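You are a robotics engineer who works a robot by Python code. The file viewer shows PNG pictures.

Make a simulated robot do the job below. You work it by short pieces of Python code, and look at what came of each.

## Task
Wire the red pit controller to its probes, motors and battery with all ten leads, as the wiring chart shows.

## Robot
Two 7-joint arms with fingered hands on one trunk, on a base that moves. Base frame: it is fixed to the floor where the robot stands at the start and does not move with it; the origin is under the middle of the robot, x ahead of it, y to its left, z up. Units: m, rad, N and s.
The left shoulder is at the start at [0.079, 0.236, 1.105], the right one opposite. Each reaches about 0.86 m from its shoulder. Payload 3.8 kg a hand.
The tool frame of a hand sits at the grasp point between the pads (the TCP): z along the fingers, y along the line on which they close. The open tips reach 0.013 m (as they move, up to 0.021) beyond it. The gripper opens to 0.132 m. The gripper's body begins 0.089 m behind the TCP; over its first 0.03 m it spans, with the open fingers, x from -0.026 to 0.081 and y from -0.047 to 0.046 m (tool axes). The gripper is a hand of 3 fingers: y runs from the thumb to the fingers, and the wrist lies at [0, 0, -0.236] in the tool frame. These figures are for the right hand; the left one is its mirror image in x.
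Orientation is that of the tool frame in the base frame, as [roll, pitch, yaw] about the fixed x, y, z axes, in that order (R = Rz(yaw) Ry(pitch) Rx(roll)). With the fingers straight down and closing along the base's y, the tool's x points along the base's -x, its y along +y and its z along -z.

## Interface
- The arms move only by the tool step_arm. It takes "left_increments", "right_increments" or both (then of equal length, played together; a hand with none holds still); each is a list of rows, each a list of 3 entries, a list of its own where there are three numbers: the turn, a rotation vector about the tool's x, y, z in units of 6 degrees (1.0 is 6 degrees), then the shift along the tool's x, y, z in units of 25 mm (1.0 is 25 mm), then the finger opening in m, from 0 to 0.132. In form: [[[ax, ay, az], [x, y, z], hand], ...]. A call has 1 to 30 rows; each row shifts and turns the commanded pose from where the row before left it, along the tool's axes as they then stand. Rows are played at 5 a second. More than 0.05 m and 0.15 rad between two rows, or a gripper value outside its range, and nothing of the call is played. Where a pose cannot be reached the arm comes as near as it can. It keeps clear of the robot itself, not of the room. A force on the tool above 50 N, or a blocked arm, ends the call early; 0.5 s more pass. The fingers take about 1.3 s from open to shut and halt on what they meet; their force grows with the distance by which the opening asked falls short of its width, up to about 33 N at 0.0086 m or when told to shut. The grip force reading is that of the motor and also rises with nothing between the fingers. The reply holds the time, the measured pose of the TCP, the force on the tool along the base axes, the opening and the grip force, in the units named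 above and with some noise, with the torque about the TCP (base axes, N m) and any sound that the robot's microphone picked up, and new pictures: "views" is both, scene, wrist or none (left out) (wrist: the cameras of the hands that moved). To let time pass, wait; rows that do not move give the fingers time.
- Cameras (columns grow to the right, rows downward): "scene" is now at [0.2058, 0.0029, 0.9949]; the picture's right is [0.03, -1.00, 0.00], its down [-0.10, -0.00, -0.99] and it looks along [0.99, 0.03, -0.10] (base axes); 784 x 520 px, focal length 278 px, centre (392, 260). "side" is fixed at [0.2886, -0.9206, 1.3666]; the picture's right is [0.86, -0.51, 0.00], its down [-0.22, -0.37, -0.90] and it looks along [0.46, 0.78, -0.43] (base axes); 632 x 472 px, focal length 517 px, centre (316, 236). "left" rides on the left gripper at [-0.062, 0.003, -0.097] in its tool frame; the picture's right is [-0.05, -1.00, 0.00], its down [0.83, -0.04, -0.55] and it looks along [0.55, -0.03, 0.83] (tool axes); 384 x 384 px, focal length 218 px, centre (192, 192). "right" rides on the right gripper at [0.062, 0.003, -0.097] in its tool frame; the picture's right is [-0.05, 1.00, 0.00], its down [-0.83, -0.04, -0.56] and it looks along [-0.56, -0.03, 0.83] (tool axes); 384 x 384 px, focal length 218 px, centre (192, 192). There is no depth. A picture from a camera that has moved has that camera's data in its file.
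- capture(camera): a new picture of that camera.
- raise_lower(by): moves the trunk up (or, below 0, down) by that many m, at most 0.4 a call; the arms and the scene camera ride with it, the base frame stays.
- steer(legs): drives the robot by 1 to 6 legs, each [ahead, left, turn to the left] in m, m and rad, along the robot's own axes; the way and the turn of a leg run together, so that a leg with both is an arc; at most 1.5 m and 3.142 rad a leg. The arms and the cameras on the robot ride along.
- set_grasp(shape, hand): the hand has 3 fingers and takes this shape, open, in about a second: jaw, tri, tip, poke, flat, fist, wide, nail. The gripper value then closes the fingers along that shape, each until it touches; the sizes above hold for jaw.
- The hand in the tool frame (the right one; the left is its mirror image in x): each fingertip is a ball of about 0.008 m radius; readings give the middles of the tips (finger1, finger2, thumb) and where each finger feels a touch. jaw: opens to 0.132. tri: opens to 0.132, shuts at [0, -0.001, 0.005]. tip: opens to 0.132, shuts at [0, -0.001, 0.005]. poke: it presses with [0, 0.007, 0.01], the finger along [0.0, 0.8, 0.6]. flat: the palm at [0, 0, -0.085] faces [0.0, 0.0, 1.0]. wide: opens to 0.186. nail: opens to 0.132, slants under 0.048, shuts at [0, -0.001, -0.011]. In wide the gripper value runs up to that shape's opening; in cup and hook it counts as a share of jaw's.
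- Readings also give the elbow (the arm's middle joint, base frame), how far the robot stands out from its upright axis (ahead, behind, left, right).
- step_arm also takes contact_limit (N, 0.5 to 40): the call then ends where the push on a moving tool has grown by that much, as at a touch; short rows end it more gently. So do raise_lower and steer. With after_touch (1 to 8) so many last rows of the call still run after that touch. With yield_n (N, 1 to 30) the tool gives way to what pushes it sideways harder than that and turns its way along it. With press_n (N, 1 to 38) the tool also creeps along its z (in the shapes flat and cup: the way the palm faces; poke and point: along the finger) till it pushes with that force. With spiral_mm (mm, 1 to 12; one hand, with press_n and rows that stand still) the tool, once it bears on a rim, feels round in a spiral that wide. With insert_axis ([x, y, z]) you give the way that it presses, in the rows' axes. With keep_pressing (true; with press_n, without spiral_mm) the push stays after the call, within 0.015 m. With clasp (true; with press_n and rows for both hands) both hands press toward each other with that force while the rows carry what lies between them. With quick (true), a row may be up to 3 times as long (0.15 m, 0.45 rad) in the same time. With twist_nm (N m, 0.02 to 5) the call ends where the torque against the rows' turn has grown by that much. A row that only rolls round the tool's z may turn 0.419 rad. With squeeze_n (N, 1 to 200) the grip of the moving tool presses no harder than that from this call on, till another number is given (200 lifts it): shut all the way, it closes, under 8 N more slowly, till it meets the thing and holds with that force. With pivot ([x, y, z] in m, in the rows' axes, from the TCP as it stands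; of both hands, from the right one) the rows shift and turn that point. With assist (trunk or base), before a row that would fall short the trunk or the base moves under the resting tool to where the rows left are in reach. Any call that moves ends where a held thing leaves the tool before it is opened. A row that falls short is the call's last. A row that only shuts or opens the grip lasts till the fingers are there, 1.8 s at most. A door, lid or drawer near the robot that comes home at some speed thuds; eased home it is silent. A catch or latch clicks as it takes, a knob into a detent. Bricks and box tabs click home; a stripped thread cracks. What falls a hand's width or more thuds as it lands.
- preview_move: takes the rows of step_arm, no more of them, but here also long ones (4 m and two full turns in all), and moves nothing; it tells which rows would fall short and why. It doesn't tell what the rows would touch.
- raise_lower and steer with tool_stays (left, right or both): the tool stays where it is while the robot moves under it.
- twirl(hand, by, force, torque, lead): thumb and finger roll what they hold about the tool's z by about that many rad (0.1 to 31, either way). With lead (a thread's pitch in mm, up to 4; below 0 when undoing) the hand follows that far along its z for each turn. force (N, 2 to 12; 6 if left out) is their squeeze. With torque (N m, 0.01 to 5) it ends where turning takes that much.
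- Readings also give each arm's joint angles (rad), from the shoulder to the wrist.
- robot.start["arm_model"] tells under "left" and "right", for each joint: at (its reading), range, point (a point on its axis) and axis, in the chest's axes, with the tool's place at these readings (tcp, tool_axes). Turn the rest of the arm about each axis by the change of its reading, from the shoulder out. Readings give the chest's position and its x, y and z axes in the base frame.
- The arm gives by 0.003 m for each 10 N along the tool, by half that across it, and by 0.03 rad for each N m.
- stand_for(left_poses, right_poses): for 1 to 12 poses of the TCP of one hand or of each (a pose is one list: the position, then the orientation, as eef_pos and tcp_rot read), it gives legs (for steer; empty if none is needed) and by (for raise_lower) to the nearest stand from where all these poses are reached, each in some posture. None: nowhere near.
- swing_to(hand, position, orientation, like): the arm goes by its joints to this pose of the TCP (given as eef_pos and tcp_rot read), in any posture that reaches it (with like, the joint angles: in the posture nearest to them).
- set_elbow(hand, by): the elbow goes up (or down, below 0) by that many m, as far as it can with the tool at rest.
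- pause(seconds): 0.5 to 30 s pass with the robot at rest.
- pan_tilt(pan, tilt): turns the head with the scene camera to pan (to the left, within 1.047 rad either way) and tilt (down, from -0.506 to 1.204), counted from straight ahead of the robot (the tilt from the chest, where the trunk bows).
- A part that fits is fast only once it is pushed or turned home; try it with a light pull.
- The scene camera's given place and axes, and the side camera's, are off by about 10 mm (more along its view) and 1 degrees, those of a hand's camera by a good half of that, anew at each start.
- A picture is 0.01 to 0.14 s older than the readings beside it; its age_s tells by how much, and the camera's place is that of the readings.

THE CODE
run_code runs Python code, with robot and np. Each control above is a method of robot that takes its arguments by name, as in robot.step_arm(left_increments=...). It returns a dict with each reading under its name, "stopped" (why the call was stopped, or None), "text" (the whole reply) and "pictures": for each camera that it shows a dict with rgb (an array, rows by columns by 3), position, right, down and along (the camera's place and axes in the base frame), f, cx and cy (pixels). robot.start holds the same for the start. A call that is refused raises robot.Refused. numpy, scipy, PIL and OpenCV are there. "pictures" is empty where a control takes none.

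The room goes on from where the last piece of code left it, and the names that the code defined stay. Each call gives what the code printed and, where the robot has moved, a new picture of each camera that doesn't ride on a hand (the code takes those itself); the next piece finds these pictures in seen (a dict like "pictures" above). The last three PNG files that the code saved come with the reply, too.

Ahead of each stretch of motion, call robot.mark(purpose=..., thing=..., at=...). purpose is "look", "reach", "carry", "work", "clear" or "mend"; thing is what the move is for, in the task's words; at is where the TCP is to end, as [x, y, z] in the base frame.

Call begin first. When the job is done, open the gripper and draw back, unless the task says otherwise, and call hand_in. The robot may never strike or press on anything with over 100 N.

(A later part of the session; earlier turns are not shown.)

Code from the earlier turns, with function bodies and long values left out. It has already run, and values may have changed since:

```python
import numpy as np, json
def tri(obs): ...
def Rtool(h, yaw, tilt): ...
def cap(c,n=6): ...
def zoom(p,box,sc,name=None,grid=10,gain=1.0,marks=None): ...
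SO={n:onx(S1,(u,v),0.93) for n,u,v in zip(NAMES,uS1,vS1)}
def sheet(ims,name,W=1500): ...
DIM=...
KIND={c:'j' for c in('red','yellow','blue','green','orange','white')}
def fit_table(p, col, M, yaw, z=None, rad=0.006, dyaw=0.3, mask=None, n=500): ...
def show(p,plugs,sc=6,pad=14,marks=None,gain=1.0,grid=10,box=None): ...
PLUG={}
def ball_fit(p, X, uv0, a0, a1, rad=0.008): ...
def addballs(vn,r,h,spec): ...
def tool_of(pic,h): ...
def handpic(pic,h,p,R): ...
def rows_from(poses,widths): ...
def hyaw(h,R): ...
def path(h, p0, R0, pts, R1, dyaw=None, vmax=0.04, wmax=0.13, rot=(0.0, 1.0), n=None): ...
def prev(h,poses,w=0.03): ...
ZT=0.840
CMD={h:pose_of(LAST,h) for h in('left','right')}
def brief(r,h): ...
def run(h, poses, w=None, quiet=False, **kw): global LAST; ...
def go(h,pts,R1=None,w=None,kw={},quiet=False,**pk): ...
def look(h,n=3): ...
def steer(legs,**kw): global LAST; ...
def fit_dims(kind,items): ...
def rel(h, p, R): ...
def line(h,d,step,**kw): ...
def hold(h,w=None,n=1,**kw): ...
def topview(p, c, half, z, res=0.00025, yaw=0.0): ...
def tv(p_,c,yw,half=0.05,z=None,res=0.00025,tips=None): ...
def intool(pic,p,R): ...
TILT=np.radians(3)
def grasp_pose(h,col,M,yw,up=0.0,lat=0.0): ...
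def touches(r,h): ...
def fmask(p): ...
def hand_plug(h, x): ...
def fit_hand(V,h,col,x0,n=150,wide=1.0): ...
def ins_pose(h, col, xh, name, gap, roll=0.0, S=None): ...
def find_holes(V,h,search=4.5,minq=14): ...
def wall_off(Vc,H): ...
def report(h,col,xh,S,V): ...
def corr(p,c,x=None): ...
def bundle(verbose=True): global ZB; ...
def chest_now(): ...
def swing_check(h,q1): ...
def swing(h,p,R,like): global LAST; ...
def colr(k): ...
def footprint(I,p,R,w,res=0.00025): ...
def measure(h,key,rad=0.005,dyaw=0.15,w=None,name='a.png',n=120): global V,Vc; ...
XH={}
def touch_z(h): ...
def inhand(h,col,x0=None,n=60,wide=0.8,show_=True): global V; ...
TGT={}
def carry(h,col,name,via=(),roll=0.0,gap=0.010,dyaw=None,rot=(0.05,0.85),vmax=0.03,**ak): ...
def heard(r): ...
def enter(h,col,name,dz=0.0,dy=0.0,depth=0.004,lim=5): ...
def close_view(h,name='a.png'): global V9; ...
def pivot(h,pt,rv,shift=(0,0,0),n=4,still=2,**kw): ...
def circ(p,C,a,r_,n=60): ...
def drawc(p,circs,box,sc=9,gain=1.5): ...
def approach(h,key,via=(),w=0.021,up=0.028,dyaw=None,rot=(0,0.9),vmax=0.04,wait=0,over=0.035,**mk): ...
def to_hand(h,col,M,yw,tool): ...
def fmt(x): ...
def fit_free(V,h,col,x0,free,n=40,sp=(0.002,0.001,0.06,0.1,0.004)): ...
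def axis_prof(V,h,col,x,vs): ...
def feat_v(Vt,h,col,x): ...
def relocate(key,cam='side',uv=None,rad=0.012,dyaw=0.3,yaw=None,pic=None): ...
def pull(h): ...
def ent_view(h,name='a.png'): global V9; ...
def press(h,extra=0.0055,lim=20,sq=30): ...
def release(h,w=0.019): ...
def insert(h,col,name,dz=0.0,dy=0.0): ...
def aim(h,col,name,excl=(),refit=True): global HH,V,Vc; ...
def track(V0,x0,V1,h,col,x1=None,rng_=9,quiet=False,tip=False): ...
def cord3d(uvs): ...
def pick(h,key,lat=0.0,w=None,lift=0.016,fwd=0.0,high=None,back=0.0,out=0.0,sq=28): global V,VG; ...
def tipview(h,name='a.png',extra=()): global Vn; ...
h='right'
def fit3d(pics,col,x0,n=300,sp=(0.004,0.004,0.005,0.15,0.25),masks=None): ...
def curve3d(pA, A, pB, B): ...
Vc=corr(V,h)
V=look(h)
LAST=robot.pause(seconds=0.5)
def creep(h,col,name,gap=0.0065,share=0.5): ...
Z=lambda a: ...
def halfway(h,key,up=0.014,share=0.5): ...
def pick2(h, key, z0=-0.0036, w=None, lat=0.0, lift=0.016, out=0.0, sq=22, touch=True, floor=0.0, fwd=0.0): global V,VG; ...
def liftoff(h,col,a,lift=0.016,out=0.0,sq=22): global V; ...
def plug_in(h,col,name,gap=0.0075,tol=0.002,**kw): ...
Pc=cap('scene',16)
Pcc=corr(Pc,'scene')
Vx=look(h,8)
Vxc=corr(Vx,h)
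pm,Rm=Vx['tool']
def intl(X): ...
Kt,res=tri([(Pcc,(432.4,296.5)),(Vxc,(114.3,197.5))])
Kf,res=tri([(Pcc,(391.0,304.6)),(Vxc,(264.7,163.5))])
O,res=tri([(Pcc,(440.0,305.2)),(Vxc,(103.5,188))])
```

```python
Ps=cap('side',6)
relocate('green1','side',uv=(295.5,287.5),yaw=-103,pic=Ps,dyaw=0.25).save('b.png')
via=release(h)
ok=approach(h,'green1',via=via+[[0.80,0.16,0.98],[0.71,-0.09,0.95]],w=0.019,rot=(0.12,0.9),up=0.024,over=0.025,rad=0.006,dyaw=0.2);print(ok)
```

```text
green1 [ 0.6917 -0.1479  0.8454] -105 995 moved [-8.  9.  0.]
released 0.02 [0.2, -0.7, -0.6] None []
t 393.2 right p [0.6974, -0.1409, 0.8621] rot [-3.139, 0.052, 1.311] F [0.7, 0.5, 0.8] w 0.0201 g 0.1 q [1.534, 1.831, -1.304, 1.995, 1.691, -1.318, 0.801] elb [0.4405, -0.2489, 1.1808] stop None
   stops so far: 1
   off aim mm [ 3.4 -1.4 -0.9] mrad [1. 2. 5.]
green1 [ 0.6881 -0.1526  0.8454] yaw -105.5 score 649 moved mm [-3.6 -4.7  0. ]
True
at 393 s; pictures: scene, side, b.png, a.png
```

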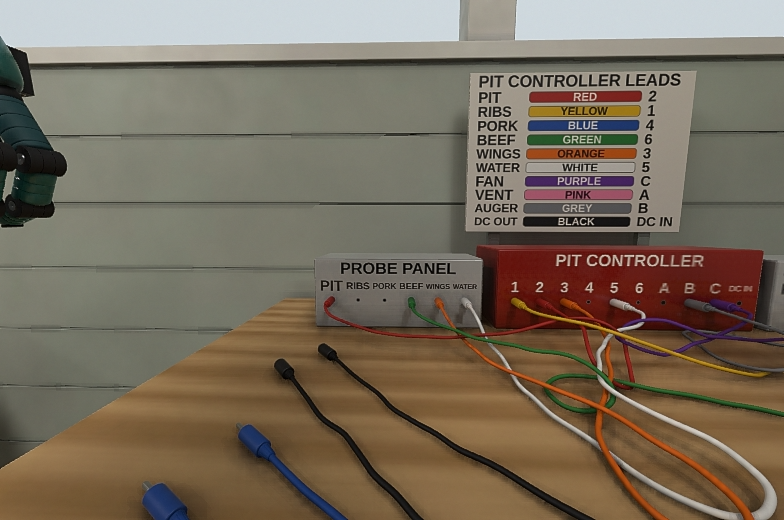

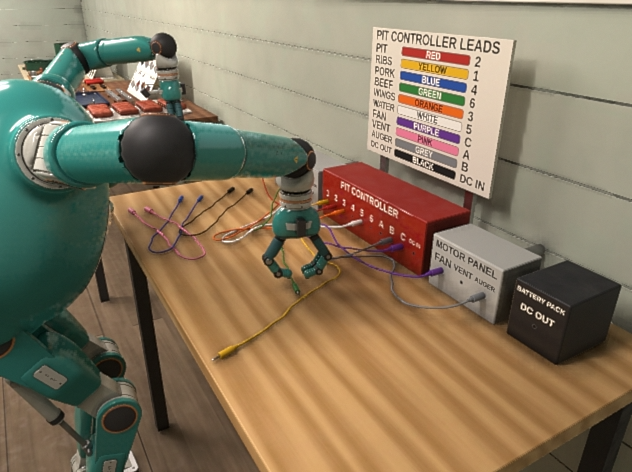

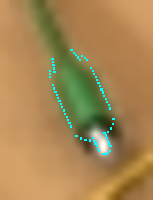

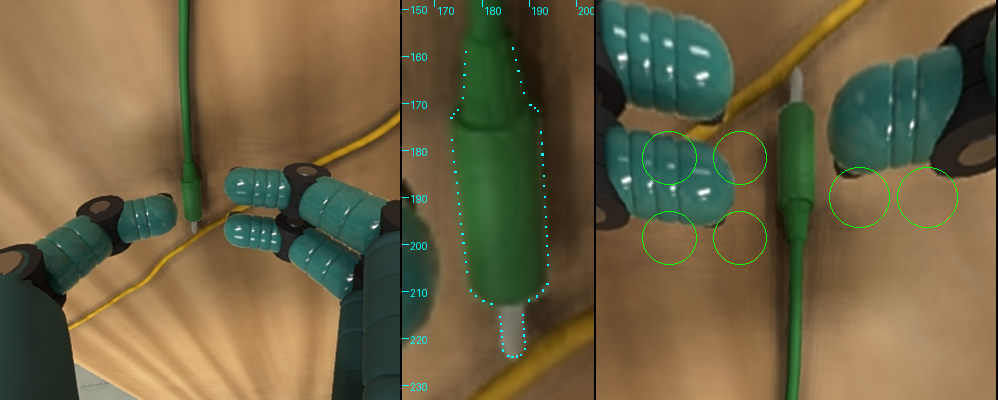

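```python
ok=pick(h,'green1',high=0.005,sq=22);print(ok)
```

```text
down [0.6929, -0.1434, 0.8411] [-0.2, -0.1, 0.3] still off [-0.9 -1.2  0. ] score 627
touch [0.6933, -0.1451, 0.8376] [0.1, -0.6, 4.3] 0.63
shut [0.6929, -0.1456, 0.8407] [-0.05, -0.05, 0.91] 0.0033 5.0 [[0.0079, 0.0027, -0.0049], [-0.01, 0.004, -0.0054], [-0.0022, -0.006, -0.0048]]
on table: s 19.9 y -1.2 yaw 0.1 pitch -2.9 z0 -4.7 300
lifted 0.0017 22.2 [[0.0063, 0.0019, -0.004], [-0.0113, 0.0043, -0.0032], [-0.0027, -0.0061, -0.0034]] None
edges moved px [-0.2 -0.6] match [0.79 0.98] -> s 19.9 y -1.5 yaw 0.2 pitch -3.3 z0 -4.4
True
at 399 s; pictures: scene, side, b.png
```

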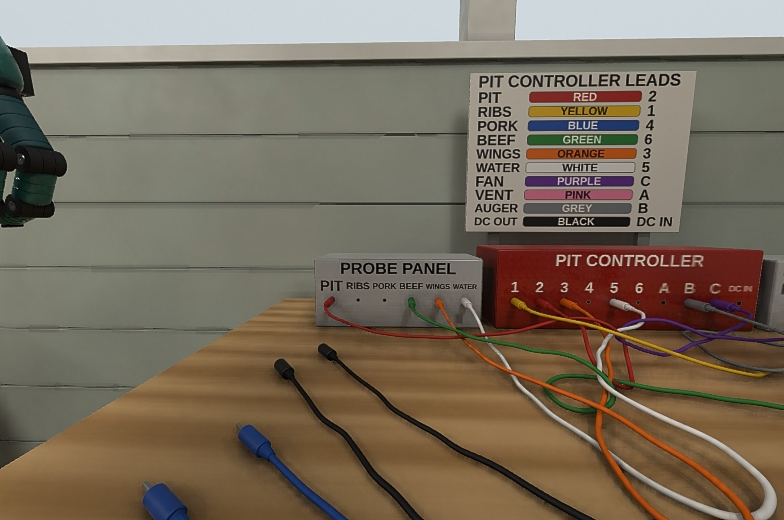

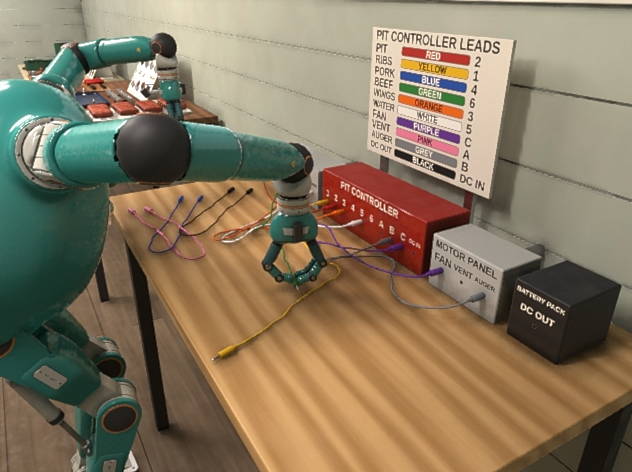

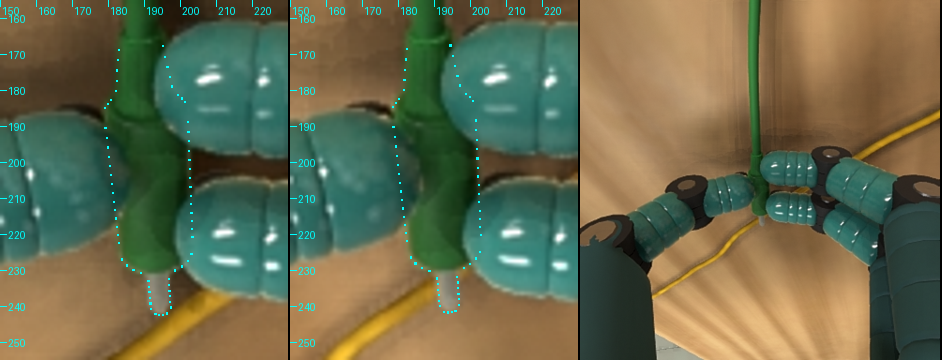

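```python
p0,R0=CMD[h]
carry(h,'green','6',via=[p0+[0.02,0.005,0.06],[0.79,-0.085,0.94]],roll=np.radians(6),vmax=0.024,gap=0.014,rot=(0.05,0.8))
```

```text
t 403.3 right p [0.8859, -0.0542, 0.878] rot [3.041, 0.065, 3.135] F [0.2, 1.1, 0.1] w 0.0016 g 22.3 q [1.677, 1.286, -1.183, 1.34, 1.693, -1.449, -1.131] elb [0.5866, -0.1807, 1.1183] stop None
   right_touch: [[0.0069, 0.002, -0.0032], [-0.0109, 0.0047, -0.003], [-0.0017, -0.006, -0.0029]]
   stops so far: 1
   off aim mm [ 0.8  2.5 -2.8] mrad [-5. -8.  3.]
touch [[0.0069, 0.002, -0.0032], [-0.0109, 0.0047, -0.003], [-0.0017, -0.006, -0.0029]]
holes ['6', 'A'] offset mm [ 0.8  0.4 -0.4] res px [ 0.  -0.3 -0.   0.3]
socket minus pin tip mm [14.  -2.3  2.2] plug yaw, pitch deg [0.2 0.5]
edges moved px [2.6 0.2] match [0.58 0.97] -> s 19.9 y -1.4 yaw 0.2 pitch -3.3 z0 -4.5
socket minus pin tip mm [14.  -2.4  2.1] plug yaw, pitch deg [0.2 0.4]
at 403 s; pictures: scene, side, a.png
```

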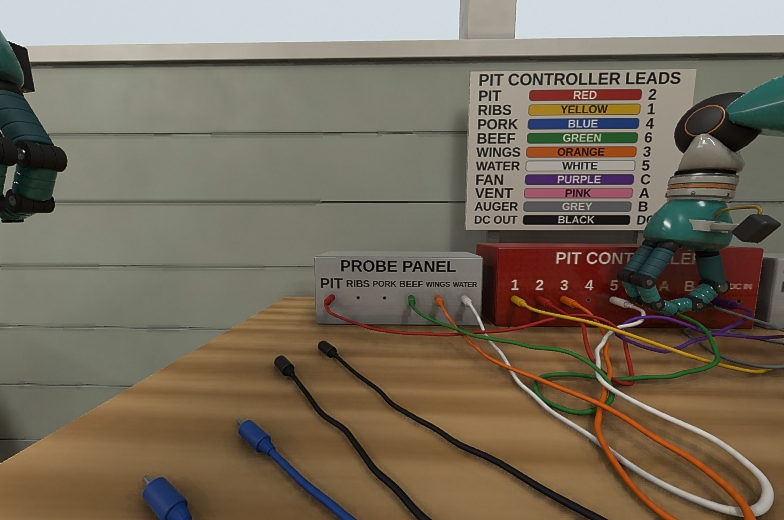

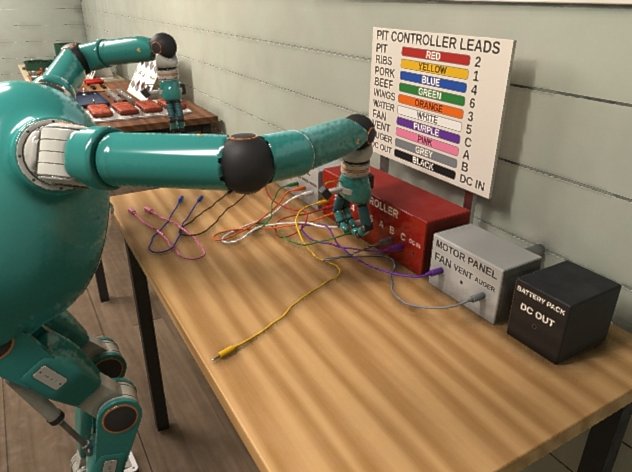

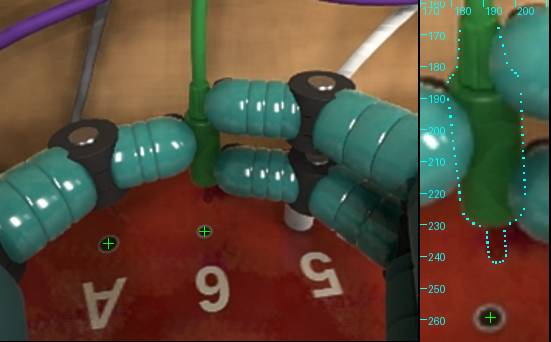

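```python
XH[h][0]+=0.0005;XH[h][4]+=0.0005
print(plug_in(h,'green','6'))
```

```text
crept; off aim [-1.   2.  -1.6]
touch [[0.0071, 0.0017, -0.0039], [-0.0113, 0.0043, -0.0025], [-0.0012, -0.0061, -0.0028]]
holes ['6', 'A'] offset mm [-1.5 -0.4  1.4] res px [-0.   0.1  0.  -0.1]
socket minus pin tip mm [ 6.8 -1.   1.5] plug yaw, pitch deg [0.2 0.4]
edges moved px [2.7 0.2] match [0.61 0.97] -> s 20.4 y -1.4 yaw 0.2 pitch -3.4 z0 -4.1
socket minus pin tip mm [ 6.8 -0.9  1.4] plug yaw, pitch deg [0.2 0.4]
enter: depth 4.9 F [-0.9, 2.4, -0.3]  []
edges moved px [ 0.1 -0.3] match [0.94 0.99] -> s 20.4 y -1.3 yaw 0.3 pitch -3.9 z0 -4.0
press: to home 0.3 F [-8.11, 1.14, -0.03]  ['heard: snap'] [[0.0067, 0.0028, -0.0033], [-0.0119, 0.0047, -0.0025], [-0.0025, -0.0059, -0.0026]]
edges moved px [-0.2 -0.9] match [0.86 1.  ] -> s 20.4 y -1.0 yaw 0.4 pitch -4.2 z0 -3.7
pull [2.57, 0.62, -0.31] [] [0.9106, -0.0582, 0.8825]
True
at 410 s; pictures: scene, side, a.png
```

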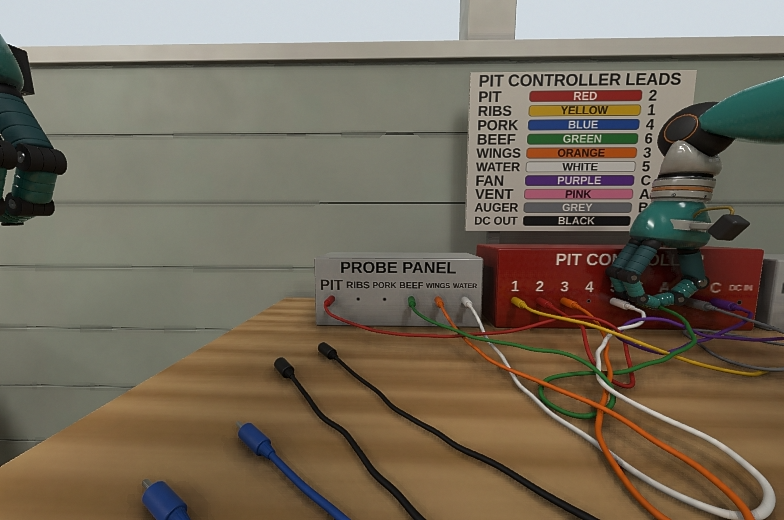

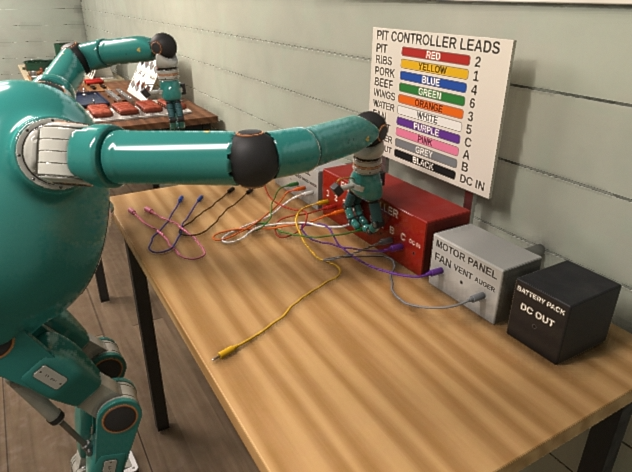

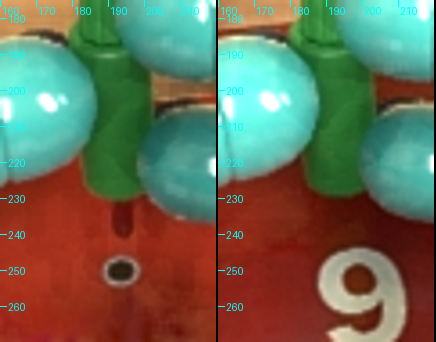

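```python
Ps=cap('side',6)
relocate('yellow1','side',uv=(225.5,352.5),yaw=-168,pic=Ps,dyaw=0.3).save('b.png')
via=release(h)
ok=approach(h,'yellow1',via=via+[[0.78,-0.11,0.97],[0.58,-0.24,0.95]],w=0.019,rot=(0.1,0.9),up=0.024,over=0.025,rad=0.007,dyaw=np.radians(-168),n=200);print(ok)
```

```text
yellow1 [ 0.5035 -0.2659  0.8454] -160 700 moved [-65.  25.  -1.]
released 0.0181 [-0.3, -0.6, 0.3] None []
t 416.9 right p [0.517, -0.263, 0.8596] rot [-3.139, 0.049, 0.353] F [-0.7, 0.5, -0.2] w 0.0182 g 0.0 q [1.473, 2.41, -1.634, 2.121, 1.84, -1.054, 1.185] elb [0.2718, -0.2202, 1.2505] stop None
   stops so far: 1
   off aim mm [ 5.4 -0.  -3.4] mrad [ 4. -2.  3.]
yellow1 [ 0.4994 -0.2693  0.8454] yaw -163.4 score 812 moved mm [-4.1 -3.4  0. ]
True
at 417 s; pictures: scene, side, b.png, a.png
```

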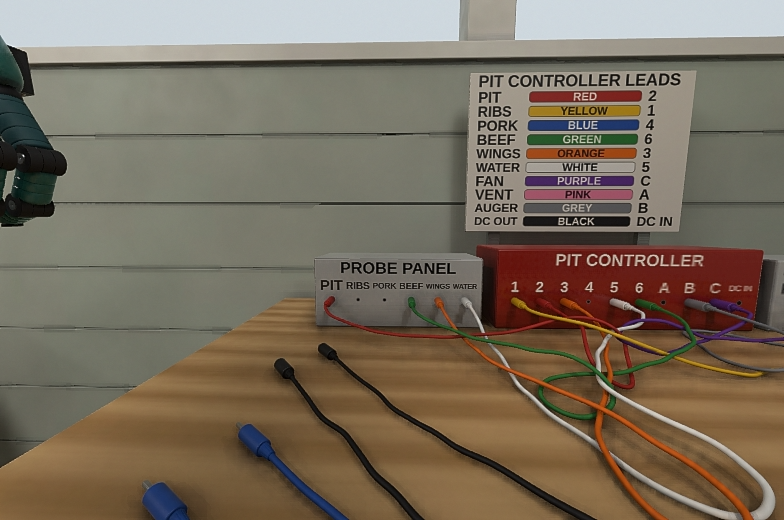

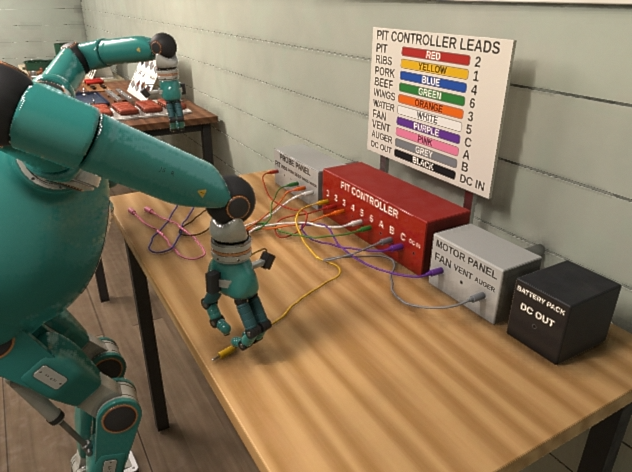

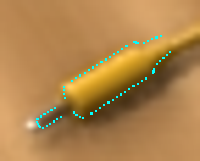

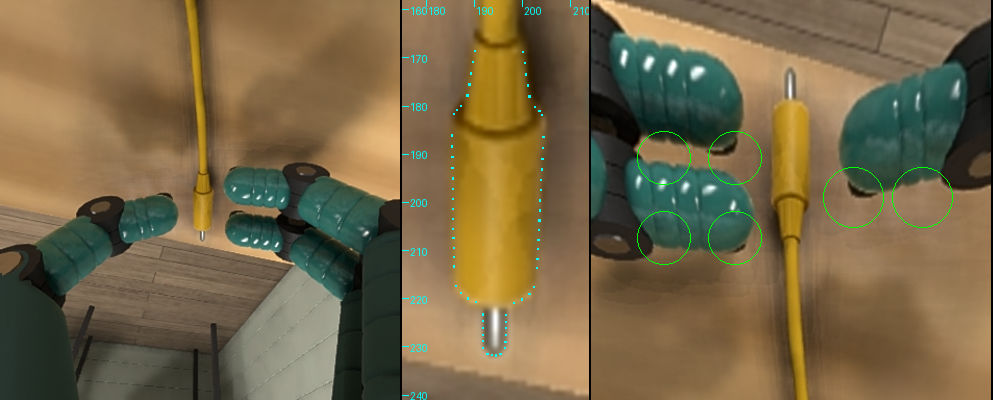

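```python
ok=pick(h,'yellow1',high=0.004,sq=22,fwd=-0.0005);print(ok)
```

```text
down [0.5084, -0.2661, 0.841] [-0.2, -0.4, -0.5] still off [-0.7 -0.7  0. ] score 817
touch [0.5074, -0.2662, 0.8379] [0.5, -0.1, 1.6] 1.16
shut [0.5075, -0.2672, 0.8398] [-0.22, -0.01, 0.83] 0.004 4.6 [[0.0092, 0.0018, -0.0057], [-0.0111, 0.004, -0.0059], [-0.0018, -0.0053, -0.0068]]
on table: s 20.9 y -1.5 yaw -0.1 pitch -2.8 z0 -5.6 440
lifted 0.0021 22.0 [[0.0086, 0.0018, -0.0046], [-0.0118, 0.0046, -0.0033], [-0.0028, -0.0061, -0.0037]] None
edges moved px [-0.3 -0.5] match [0.96 0.99] -> s 20.9 y -1.4 yaw 0.1 pitch -2.9 z0 -5.3
True
at 423 s; pictures: scene, side, b.png
```

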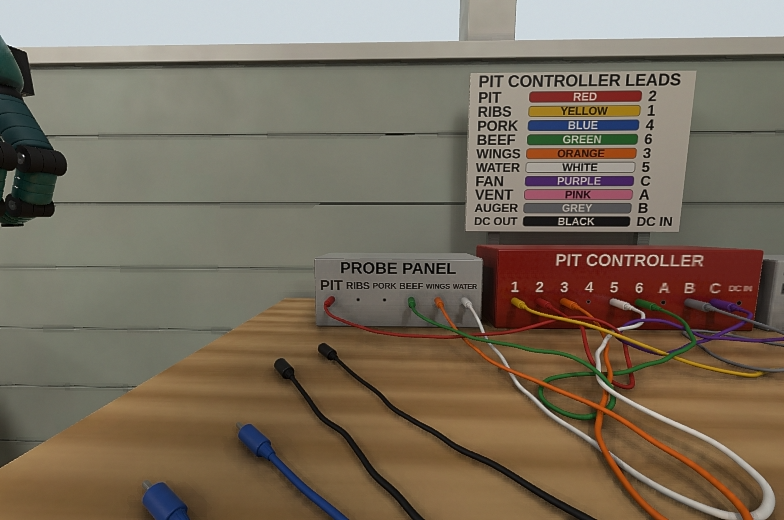

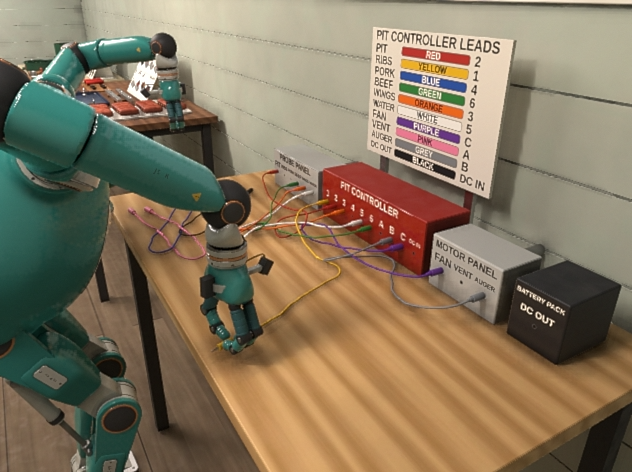

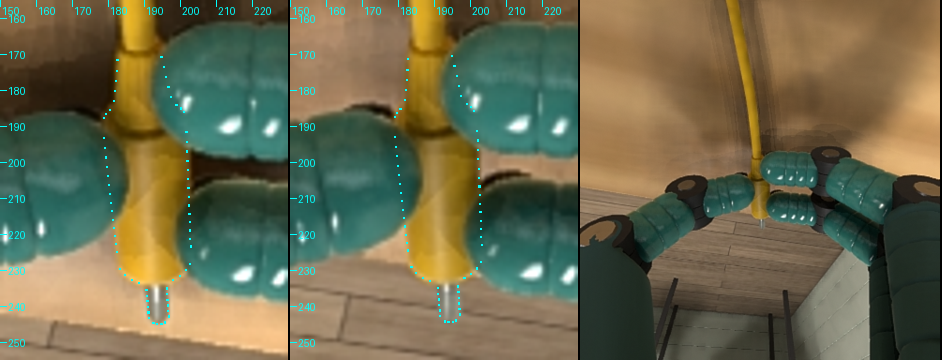

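```python
p0,R0=CMD[h];R1=Rtool(h,np.radians(8),TILT)
ps=path(h,p0,R0,[p0+[0.04,0.0,0.08],[0.70,-0.20,1.05],[0.82,0.0,1.06],[0.81,0.25,0.98]],R1,dyaw=np.radians(171),vmax=0.03,rot=(0.04,0.7),wmax=0.14)
t=prev(h,ps[:31],0.0);print(len(ps),t[:200])
if t.startswith('every'):
    robot.mark(purpose="carry",thing="yellow lead's plug, to socket RIBS",at=[0.888,0.366,0.88])
    run(h,ps,0.0)
Ps=cap('side',4);Vx=look(h);sheet([zoom(Ps,(200,150,420,320),3.8,grid=20,gain=1.1),zoom(Vx,(0,0,384,384),640/384,grid=0)],'a.png')
```

```text
34 every row is in reach
right fingertips at the last pose, as now bent (base frame): [[0.802, 0.204, 1.002], [0.826, 0.209, 1.002], [0.817, 0.185, 1.004]]
t 430.7 right p [0.8133, 0.2487, 0.9768] rot [-3.139, 0.049, -3.005] F [0.2, 1.0, -0.8] w 0.0021 g 22.0 q [2.016, 0.764, -1.157, 1.536, 1.651, -1.728, -0.483] elb [0.6796, -0.0182, 1.1574] stop None
   right_touch: [[0.0082, 0.0015, -0.0035], [-0.0126, 0.0044, -0.0034], [-0.0034, -0.0057, -0.0051]]
   stops so far: 1
   off aim mm [ 3.3 -1.3 -3.2] mrad [-3.  3. -3.]
at 431 s; pictures: scene, side, a.png
```

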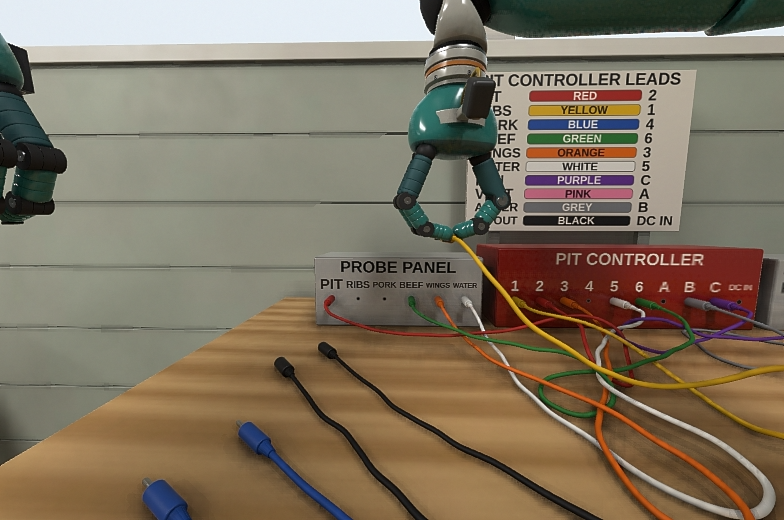

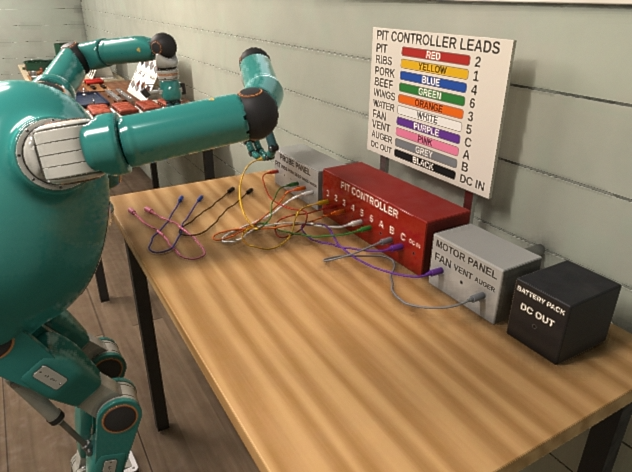

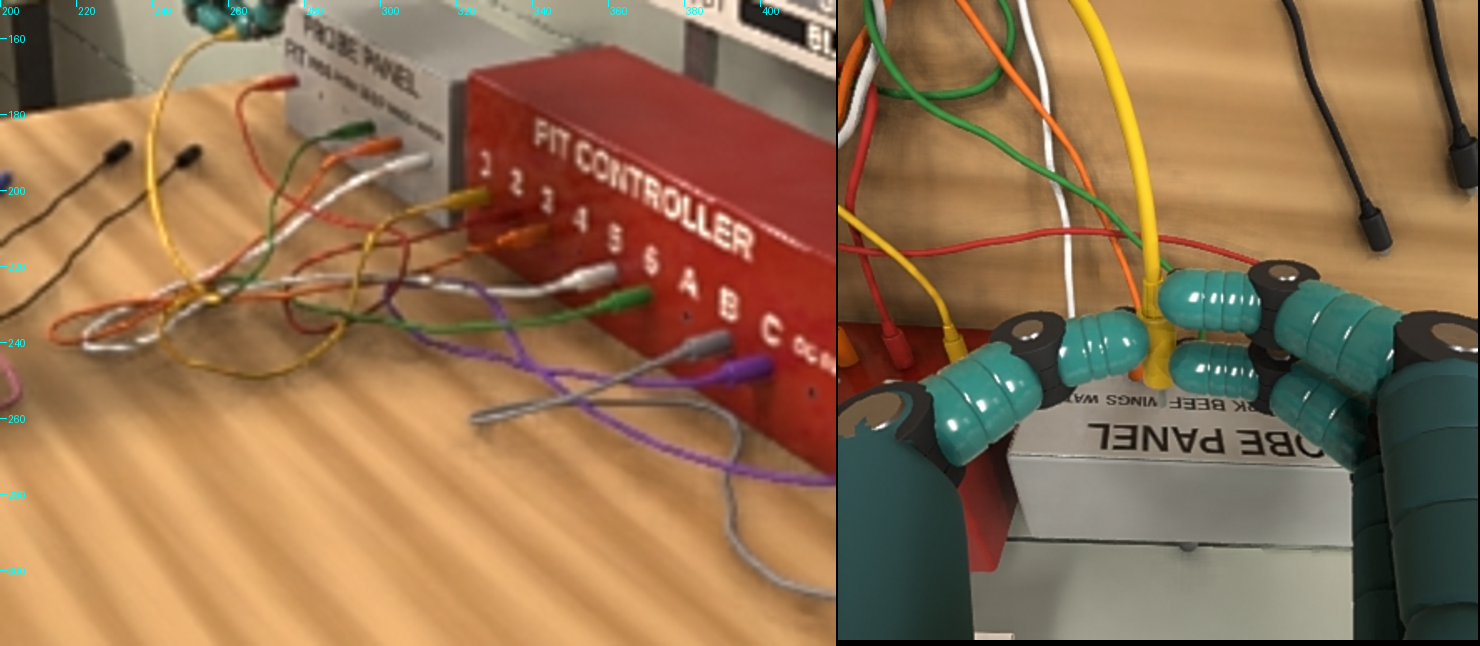

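```python
XH[h][0]+=0.0003;XH[h][4]+=0.0003
carry(h,'yellow','RIBS',roll=np.radians(8),vmax=0.02,gap=0.014,rot=(0.0,0.85))
Ps=cap('side',4);sheet([zoom(Ps,(110,150,420,320),4,grid=20,gain=1.1)],'b.png')
```

```text
t 433.6 right p [0.887, 0.3648, 0.8768] rot [3.005, 0.045, 3.127] F [0.1, -0.4, 0.2] w 0.0021 g 22.1 q [1.941, 0.358, -1.208, 0.935, 1.522, -1.477, -0.581] elb [0.6853, 0.1015, 1.0997] stop None
   right_touch: [[0.0076, 0.0021, -0.0046], [-0.0107, 0.0041, -0.0031], [-0.0024, -0.0057, -0.0048]]
   stops so far: 1
   off aim mm [ 4.6 -2.8 -3.4] mrad [-3.  5. -6.]
touch [[0.0076, 0.0021, -0.0046], [-0.0107, 0.0041, -0.0031], [-0.0024, -0.0057, -0.0048]]
holes ['RIBS', 'PORK'] offset mm [0.7 0.6 1.3] res px [ 0.   0.1 -0.  -0.1]
socket minus pin tip mm [10.   3.6  4.9] plug yaw, pitch deg [-0.3 -0.3]
edges moved px [-1.1  0.1] match [0.6  0.99] -> s 21.2 y -1.3 yaw -0.2 pitch -3.0 z0 -5.1
socket minus pin tip mm [10.   3.7  4.9] plug yaw, pitch deg [-0.7 -0.4]
at 434 s; pictures: scene, side, a.png, b.png
```

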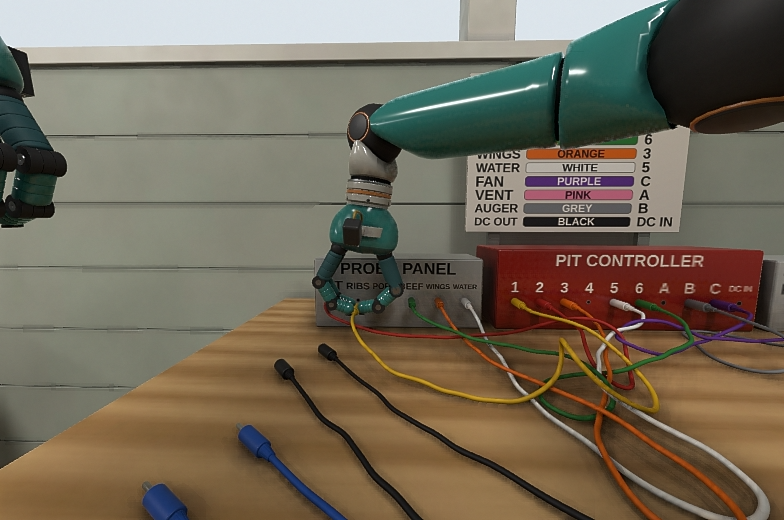

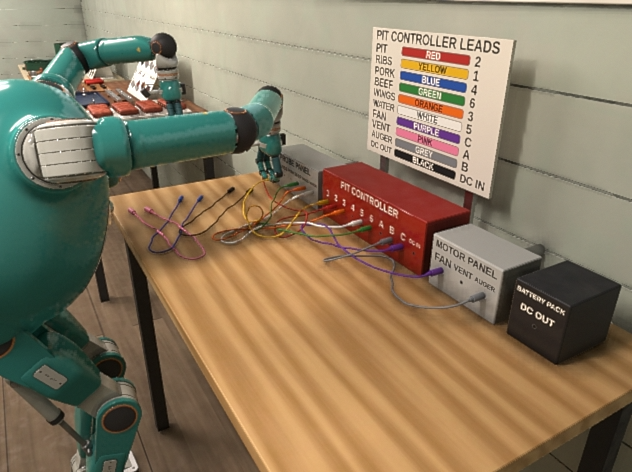

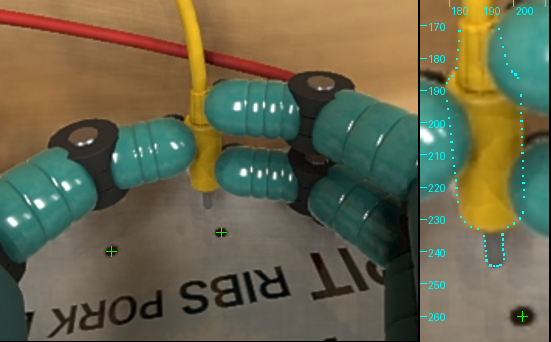

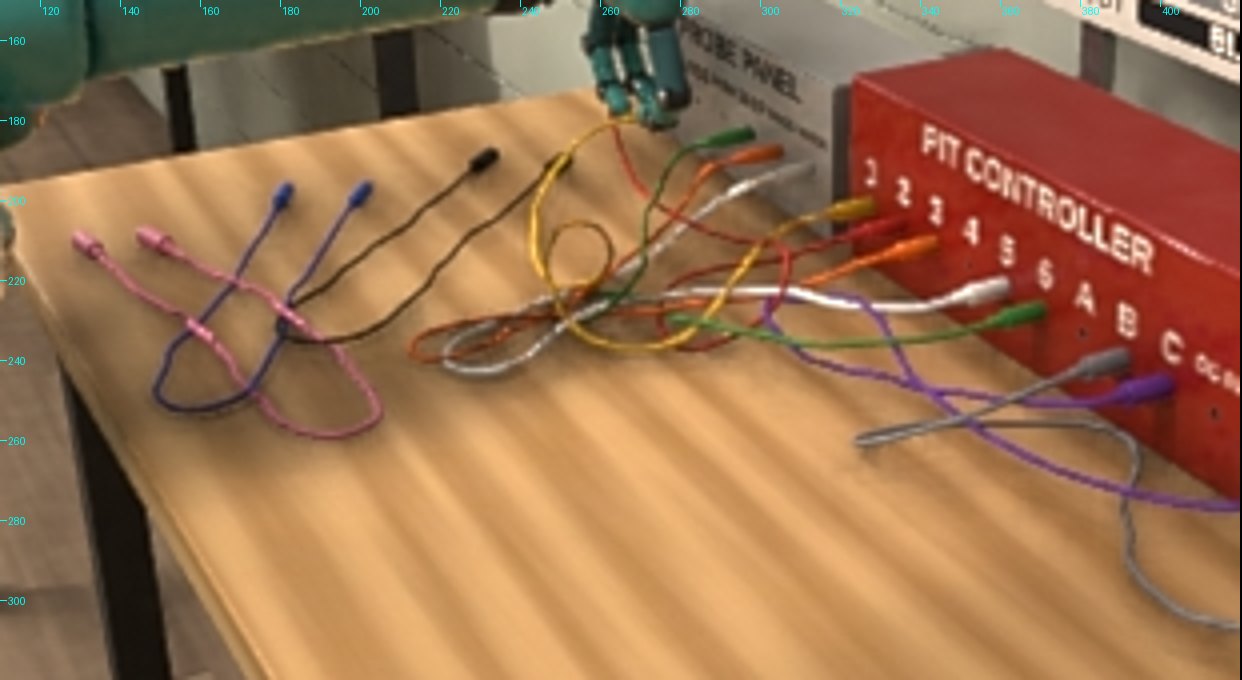

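```python
print(plug_in(h,'yellow','RIBS'))
```

```text
crept; off aim [-1.2  1.7 -0.3]
touch [[0.0081, 0.0014, -0.0049], [-0.011, 0.0039, -0.0043], [-0.0035, -0.0058, -0.005]]
holes ['RIBS', 'PORK'] offset mm [0.3 1.4 1.8] res px [-0.   0.2 -0.  -0.2]
socket minus pin tip mm [ 8.4 -0.8  0.8] plug yaw, pitch deg [-0.7 -0.4]
edges moved px [-1.1  0.1] match [0.63 0.99] -> s 21.2 y -1.3 yaw -0.1 pitch -3.0 z0 -5.1
socket minus pin tip mm [ 8.4 -0.9  0.7] plug yaw, pitch deg [-0.6 -0.4]
enter: depth 4.9 F [-0.3, 0.5, -0.5] stopped []
edges moved px [0. 0.] match [0.98 1.  ] -> s 21.2 y -1.3 yaw -0.2 pitch -3.0 z0 -5.1
press: to home -1.1 F [-11.27, -2.64, -0.28]  ['heard: snap'] [[0.0084, 0.0012, -0.0038], [-0.012, 0.0035, -0.0038], [-0.0031, -0.006, -0.0041]]
edges moved px [-1.  -0.7] match [0.92 0.99] -> s 21.2 y -1.5 yaw -0.6 pitch -2.3 z0 -4.4
pull [2.82, 1.0, -0.06] [] [0.9115, 0.3685, 0.8809]
True
at 440 s; pictures: scene, side, a.png
```

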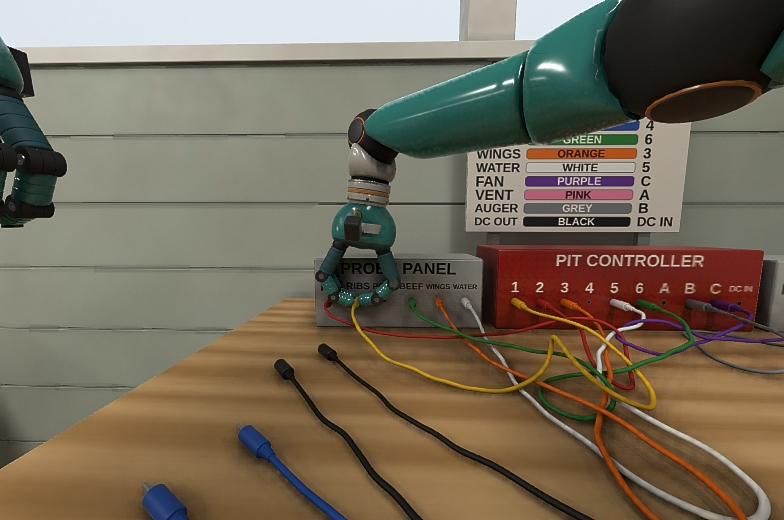

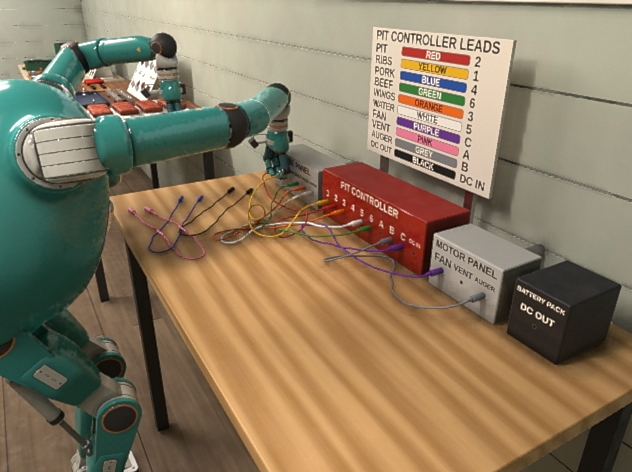

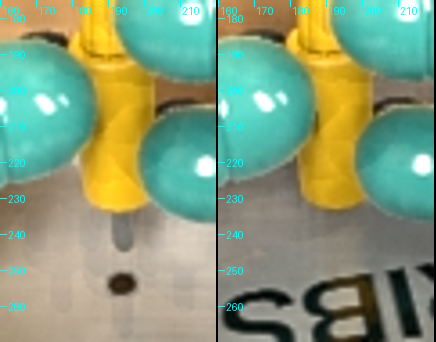

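```python
Ps=cap('side',8);Psc=corr(Ps,'side')
ims=[relocate(k,'side',pic=Ps,rad=0.006,dyaw=0.2) for k in ('pink1','pink2','blue1','blue2')]
sheet(ims+[topview(Psc,np.array([0.66,0.27,0]),0.23,ZT+0.003,0.0007)],'a.png')
p0,R0=CMD[h];via=[p0+[-0.006,0,0.02],p0+[-0.022,0,0.048]]
p,R=grasp_pose(h,'pink',*PLUG['pink2'],up=0.0)
ps=path(h,p0,R0,via+[[0.72,0.37,0.97],p+[0,0,0.05],p],R,rot=(0.1,0.9));print(len(ps),prev(h,ps,0.021))
```

```text
pink1 [0.5044 0.3991 0.8462] 96 693 moved [  3. -10.  -0.]
pink2 [0.5449 0.3879 0.8462] 101 669 moved [ 2. -1.  0.]
blue1 [0.6398 0.4249 0.8454] 65 1076 moved [-1. -3.  0.]
blue2 [0.6862 0.4009 0.8454] 59 1066 moved [-2. -3.  0.]
20 every row is in reach
right fingertips at the last pose, as now bent (base frame): [[0.542, 0.365, 0.847], [0.535, 0.388, 0.848], [0.558, 0.381, 0.849]]
at 440 s; pictures: scene, side, a.png
```

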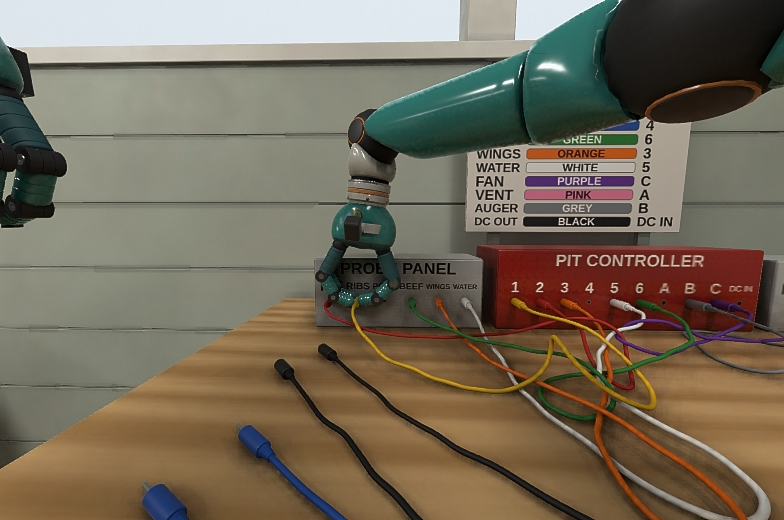

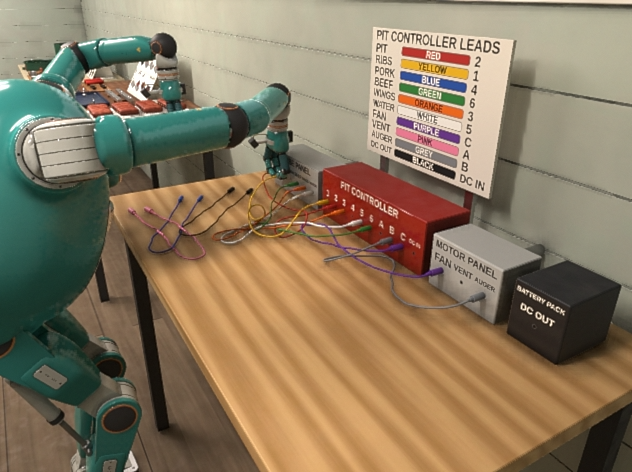

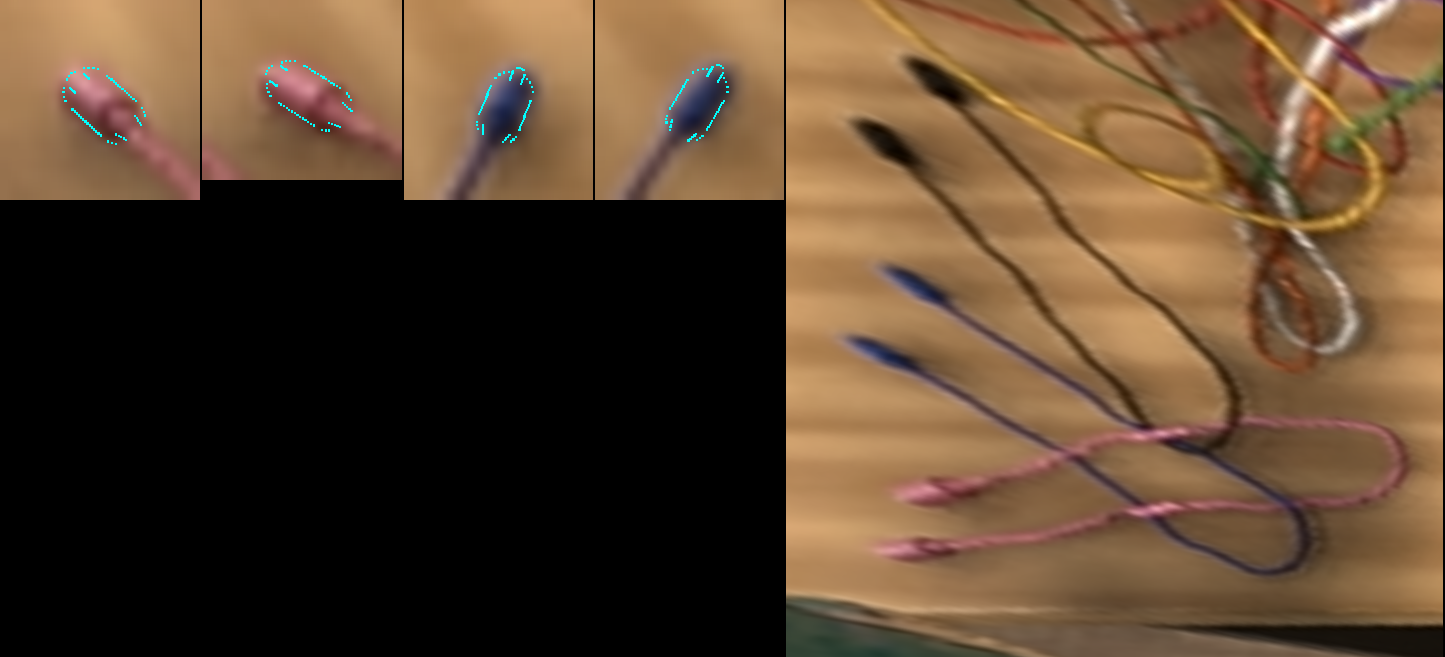

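```python
via=release(h)
ok=approach(h,'pink2',via=via+[[0.72,0.37,0.97]],w=0.021,rot=(0.1,0.9),up=0.026,over=0.028,rad=0.006,n=200);print(ok)
M,yw,q=fit_table(Vc,'pink',*PLUG['pink1'],z=ZT+0.0062,rad=0.01,dyaw=0.15,mask=fmask(Vc),n=300);print(M,np.degrees(yw),q)
zoom(V,(0,0,384,384),2.2,'b.png',grid=20)
```

```text
released 0.0186 [-0.9, 0.3, -0.1] None []
t 445.5 right p [0.5441, 0.3782, 0.8642] rot [-3.14, 0.048, -1.368] F [-1.4, 0.7, -0.6] w 0.0207 g 0.1 q [1.885, 0.34, -1.255, 2.101, 1.482, -1.607, -1.197] elb [0.6864, 0.1033, 1.0757] stop None
   stops so far: 1
   off aim mm [-2.5 -1.7 -0.8] mrad [-4. -2.  2.]
pink2 [0.5428 0.3862 0.8462] yaw 106.4 score 584 moved mm [-2.1 -1.7  0. ]
True
[0.5155 0.4048 0.8462] 92.86799064855138 131.4227752893206
at 445 s; pictures: scene, side, a.png, b.png
```

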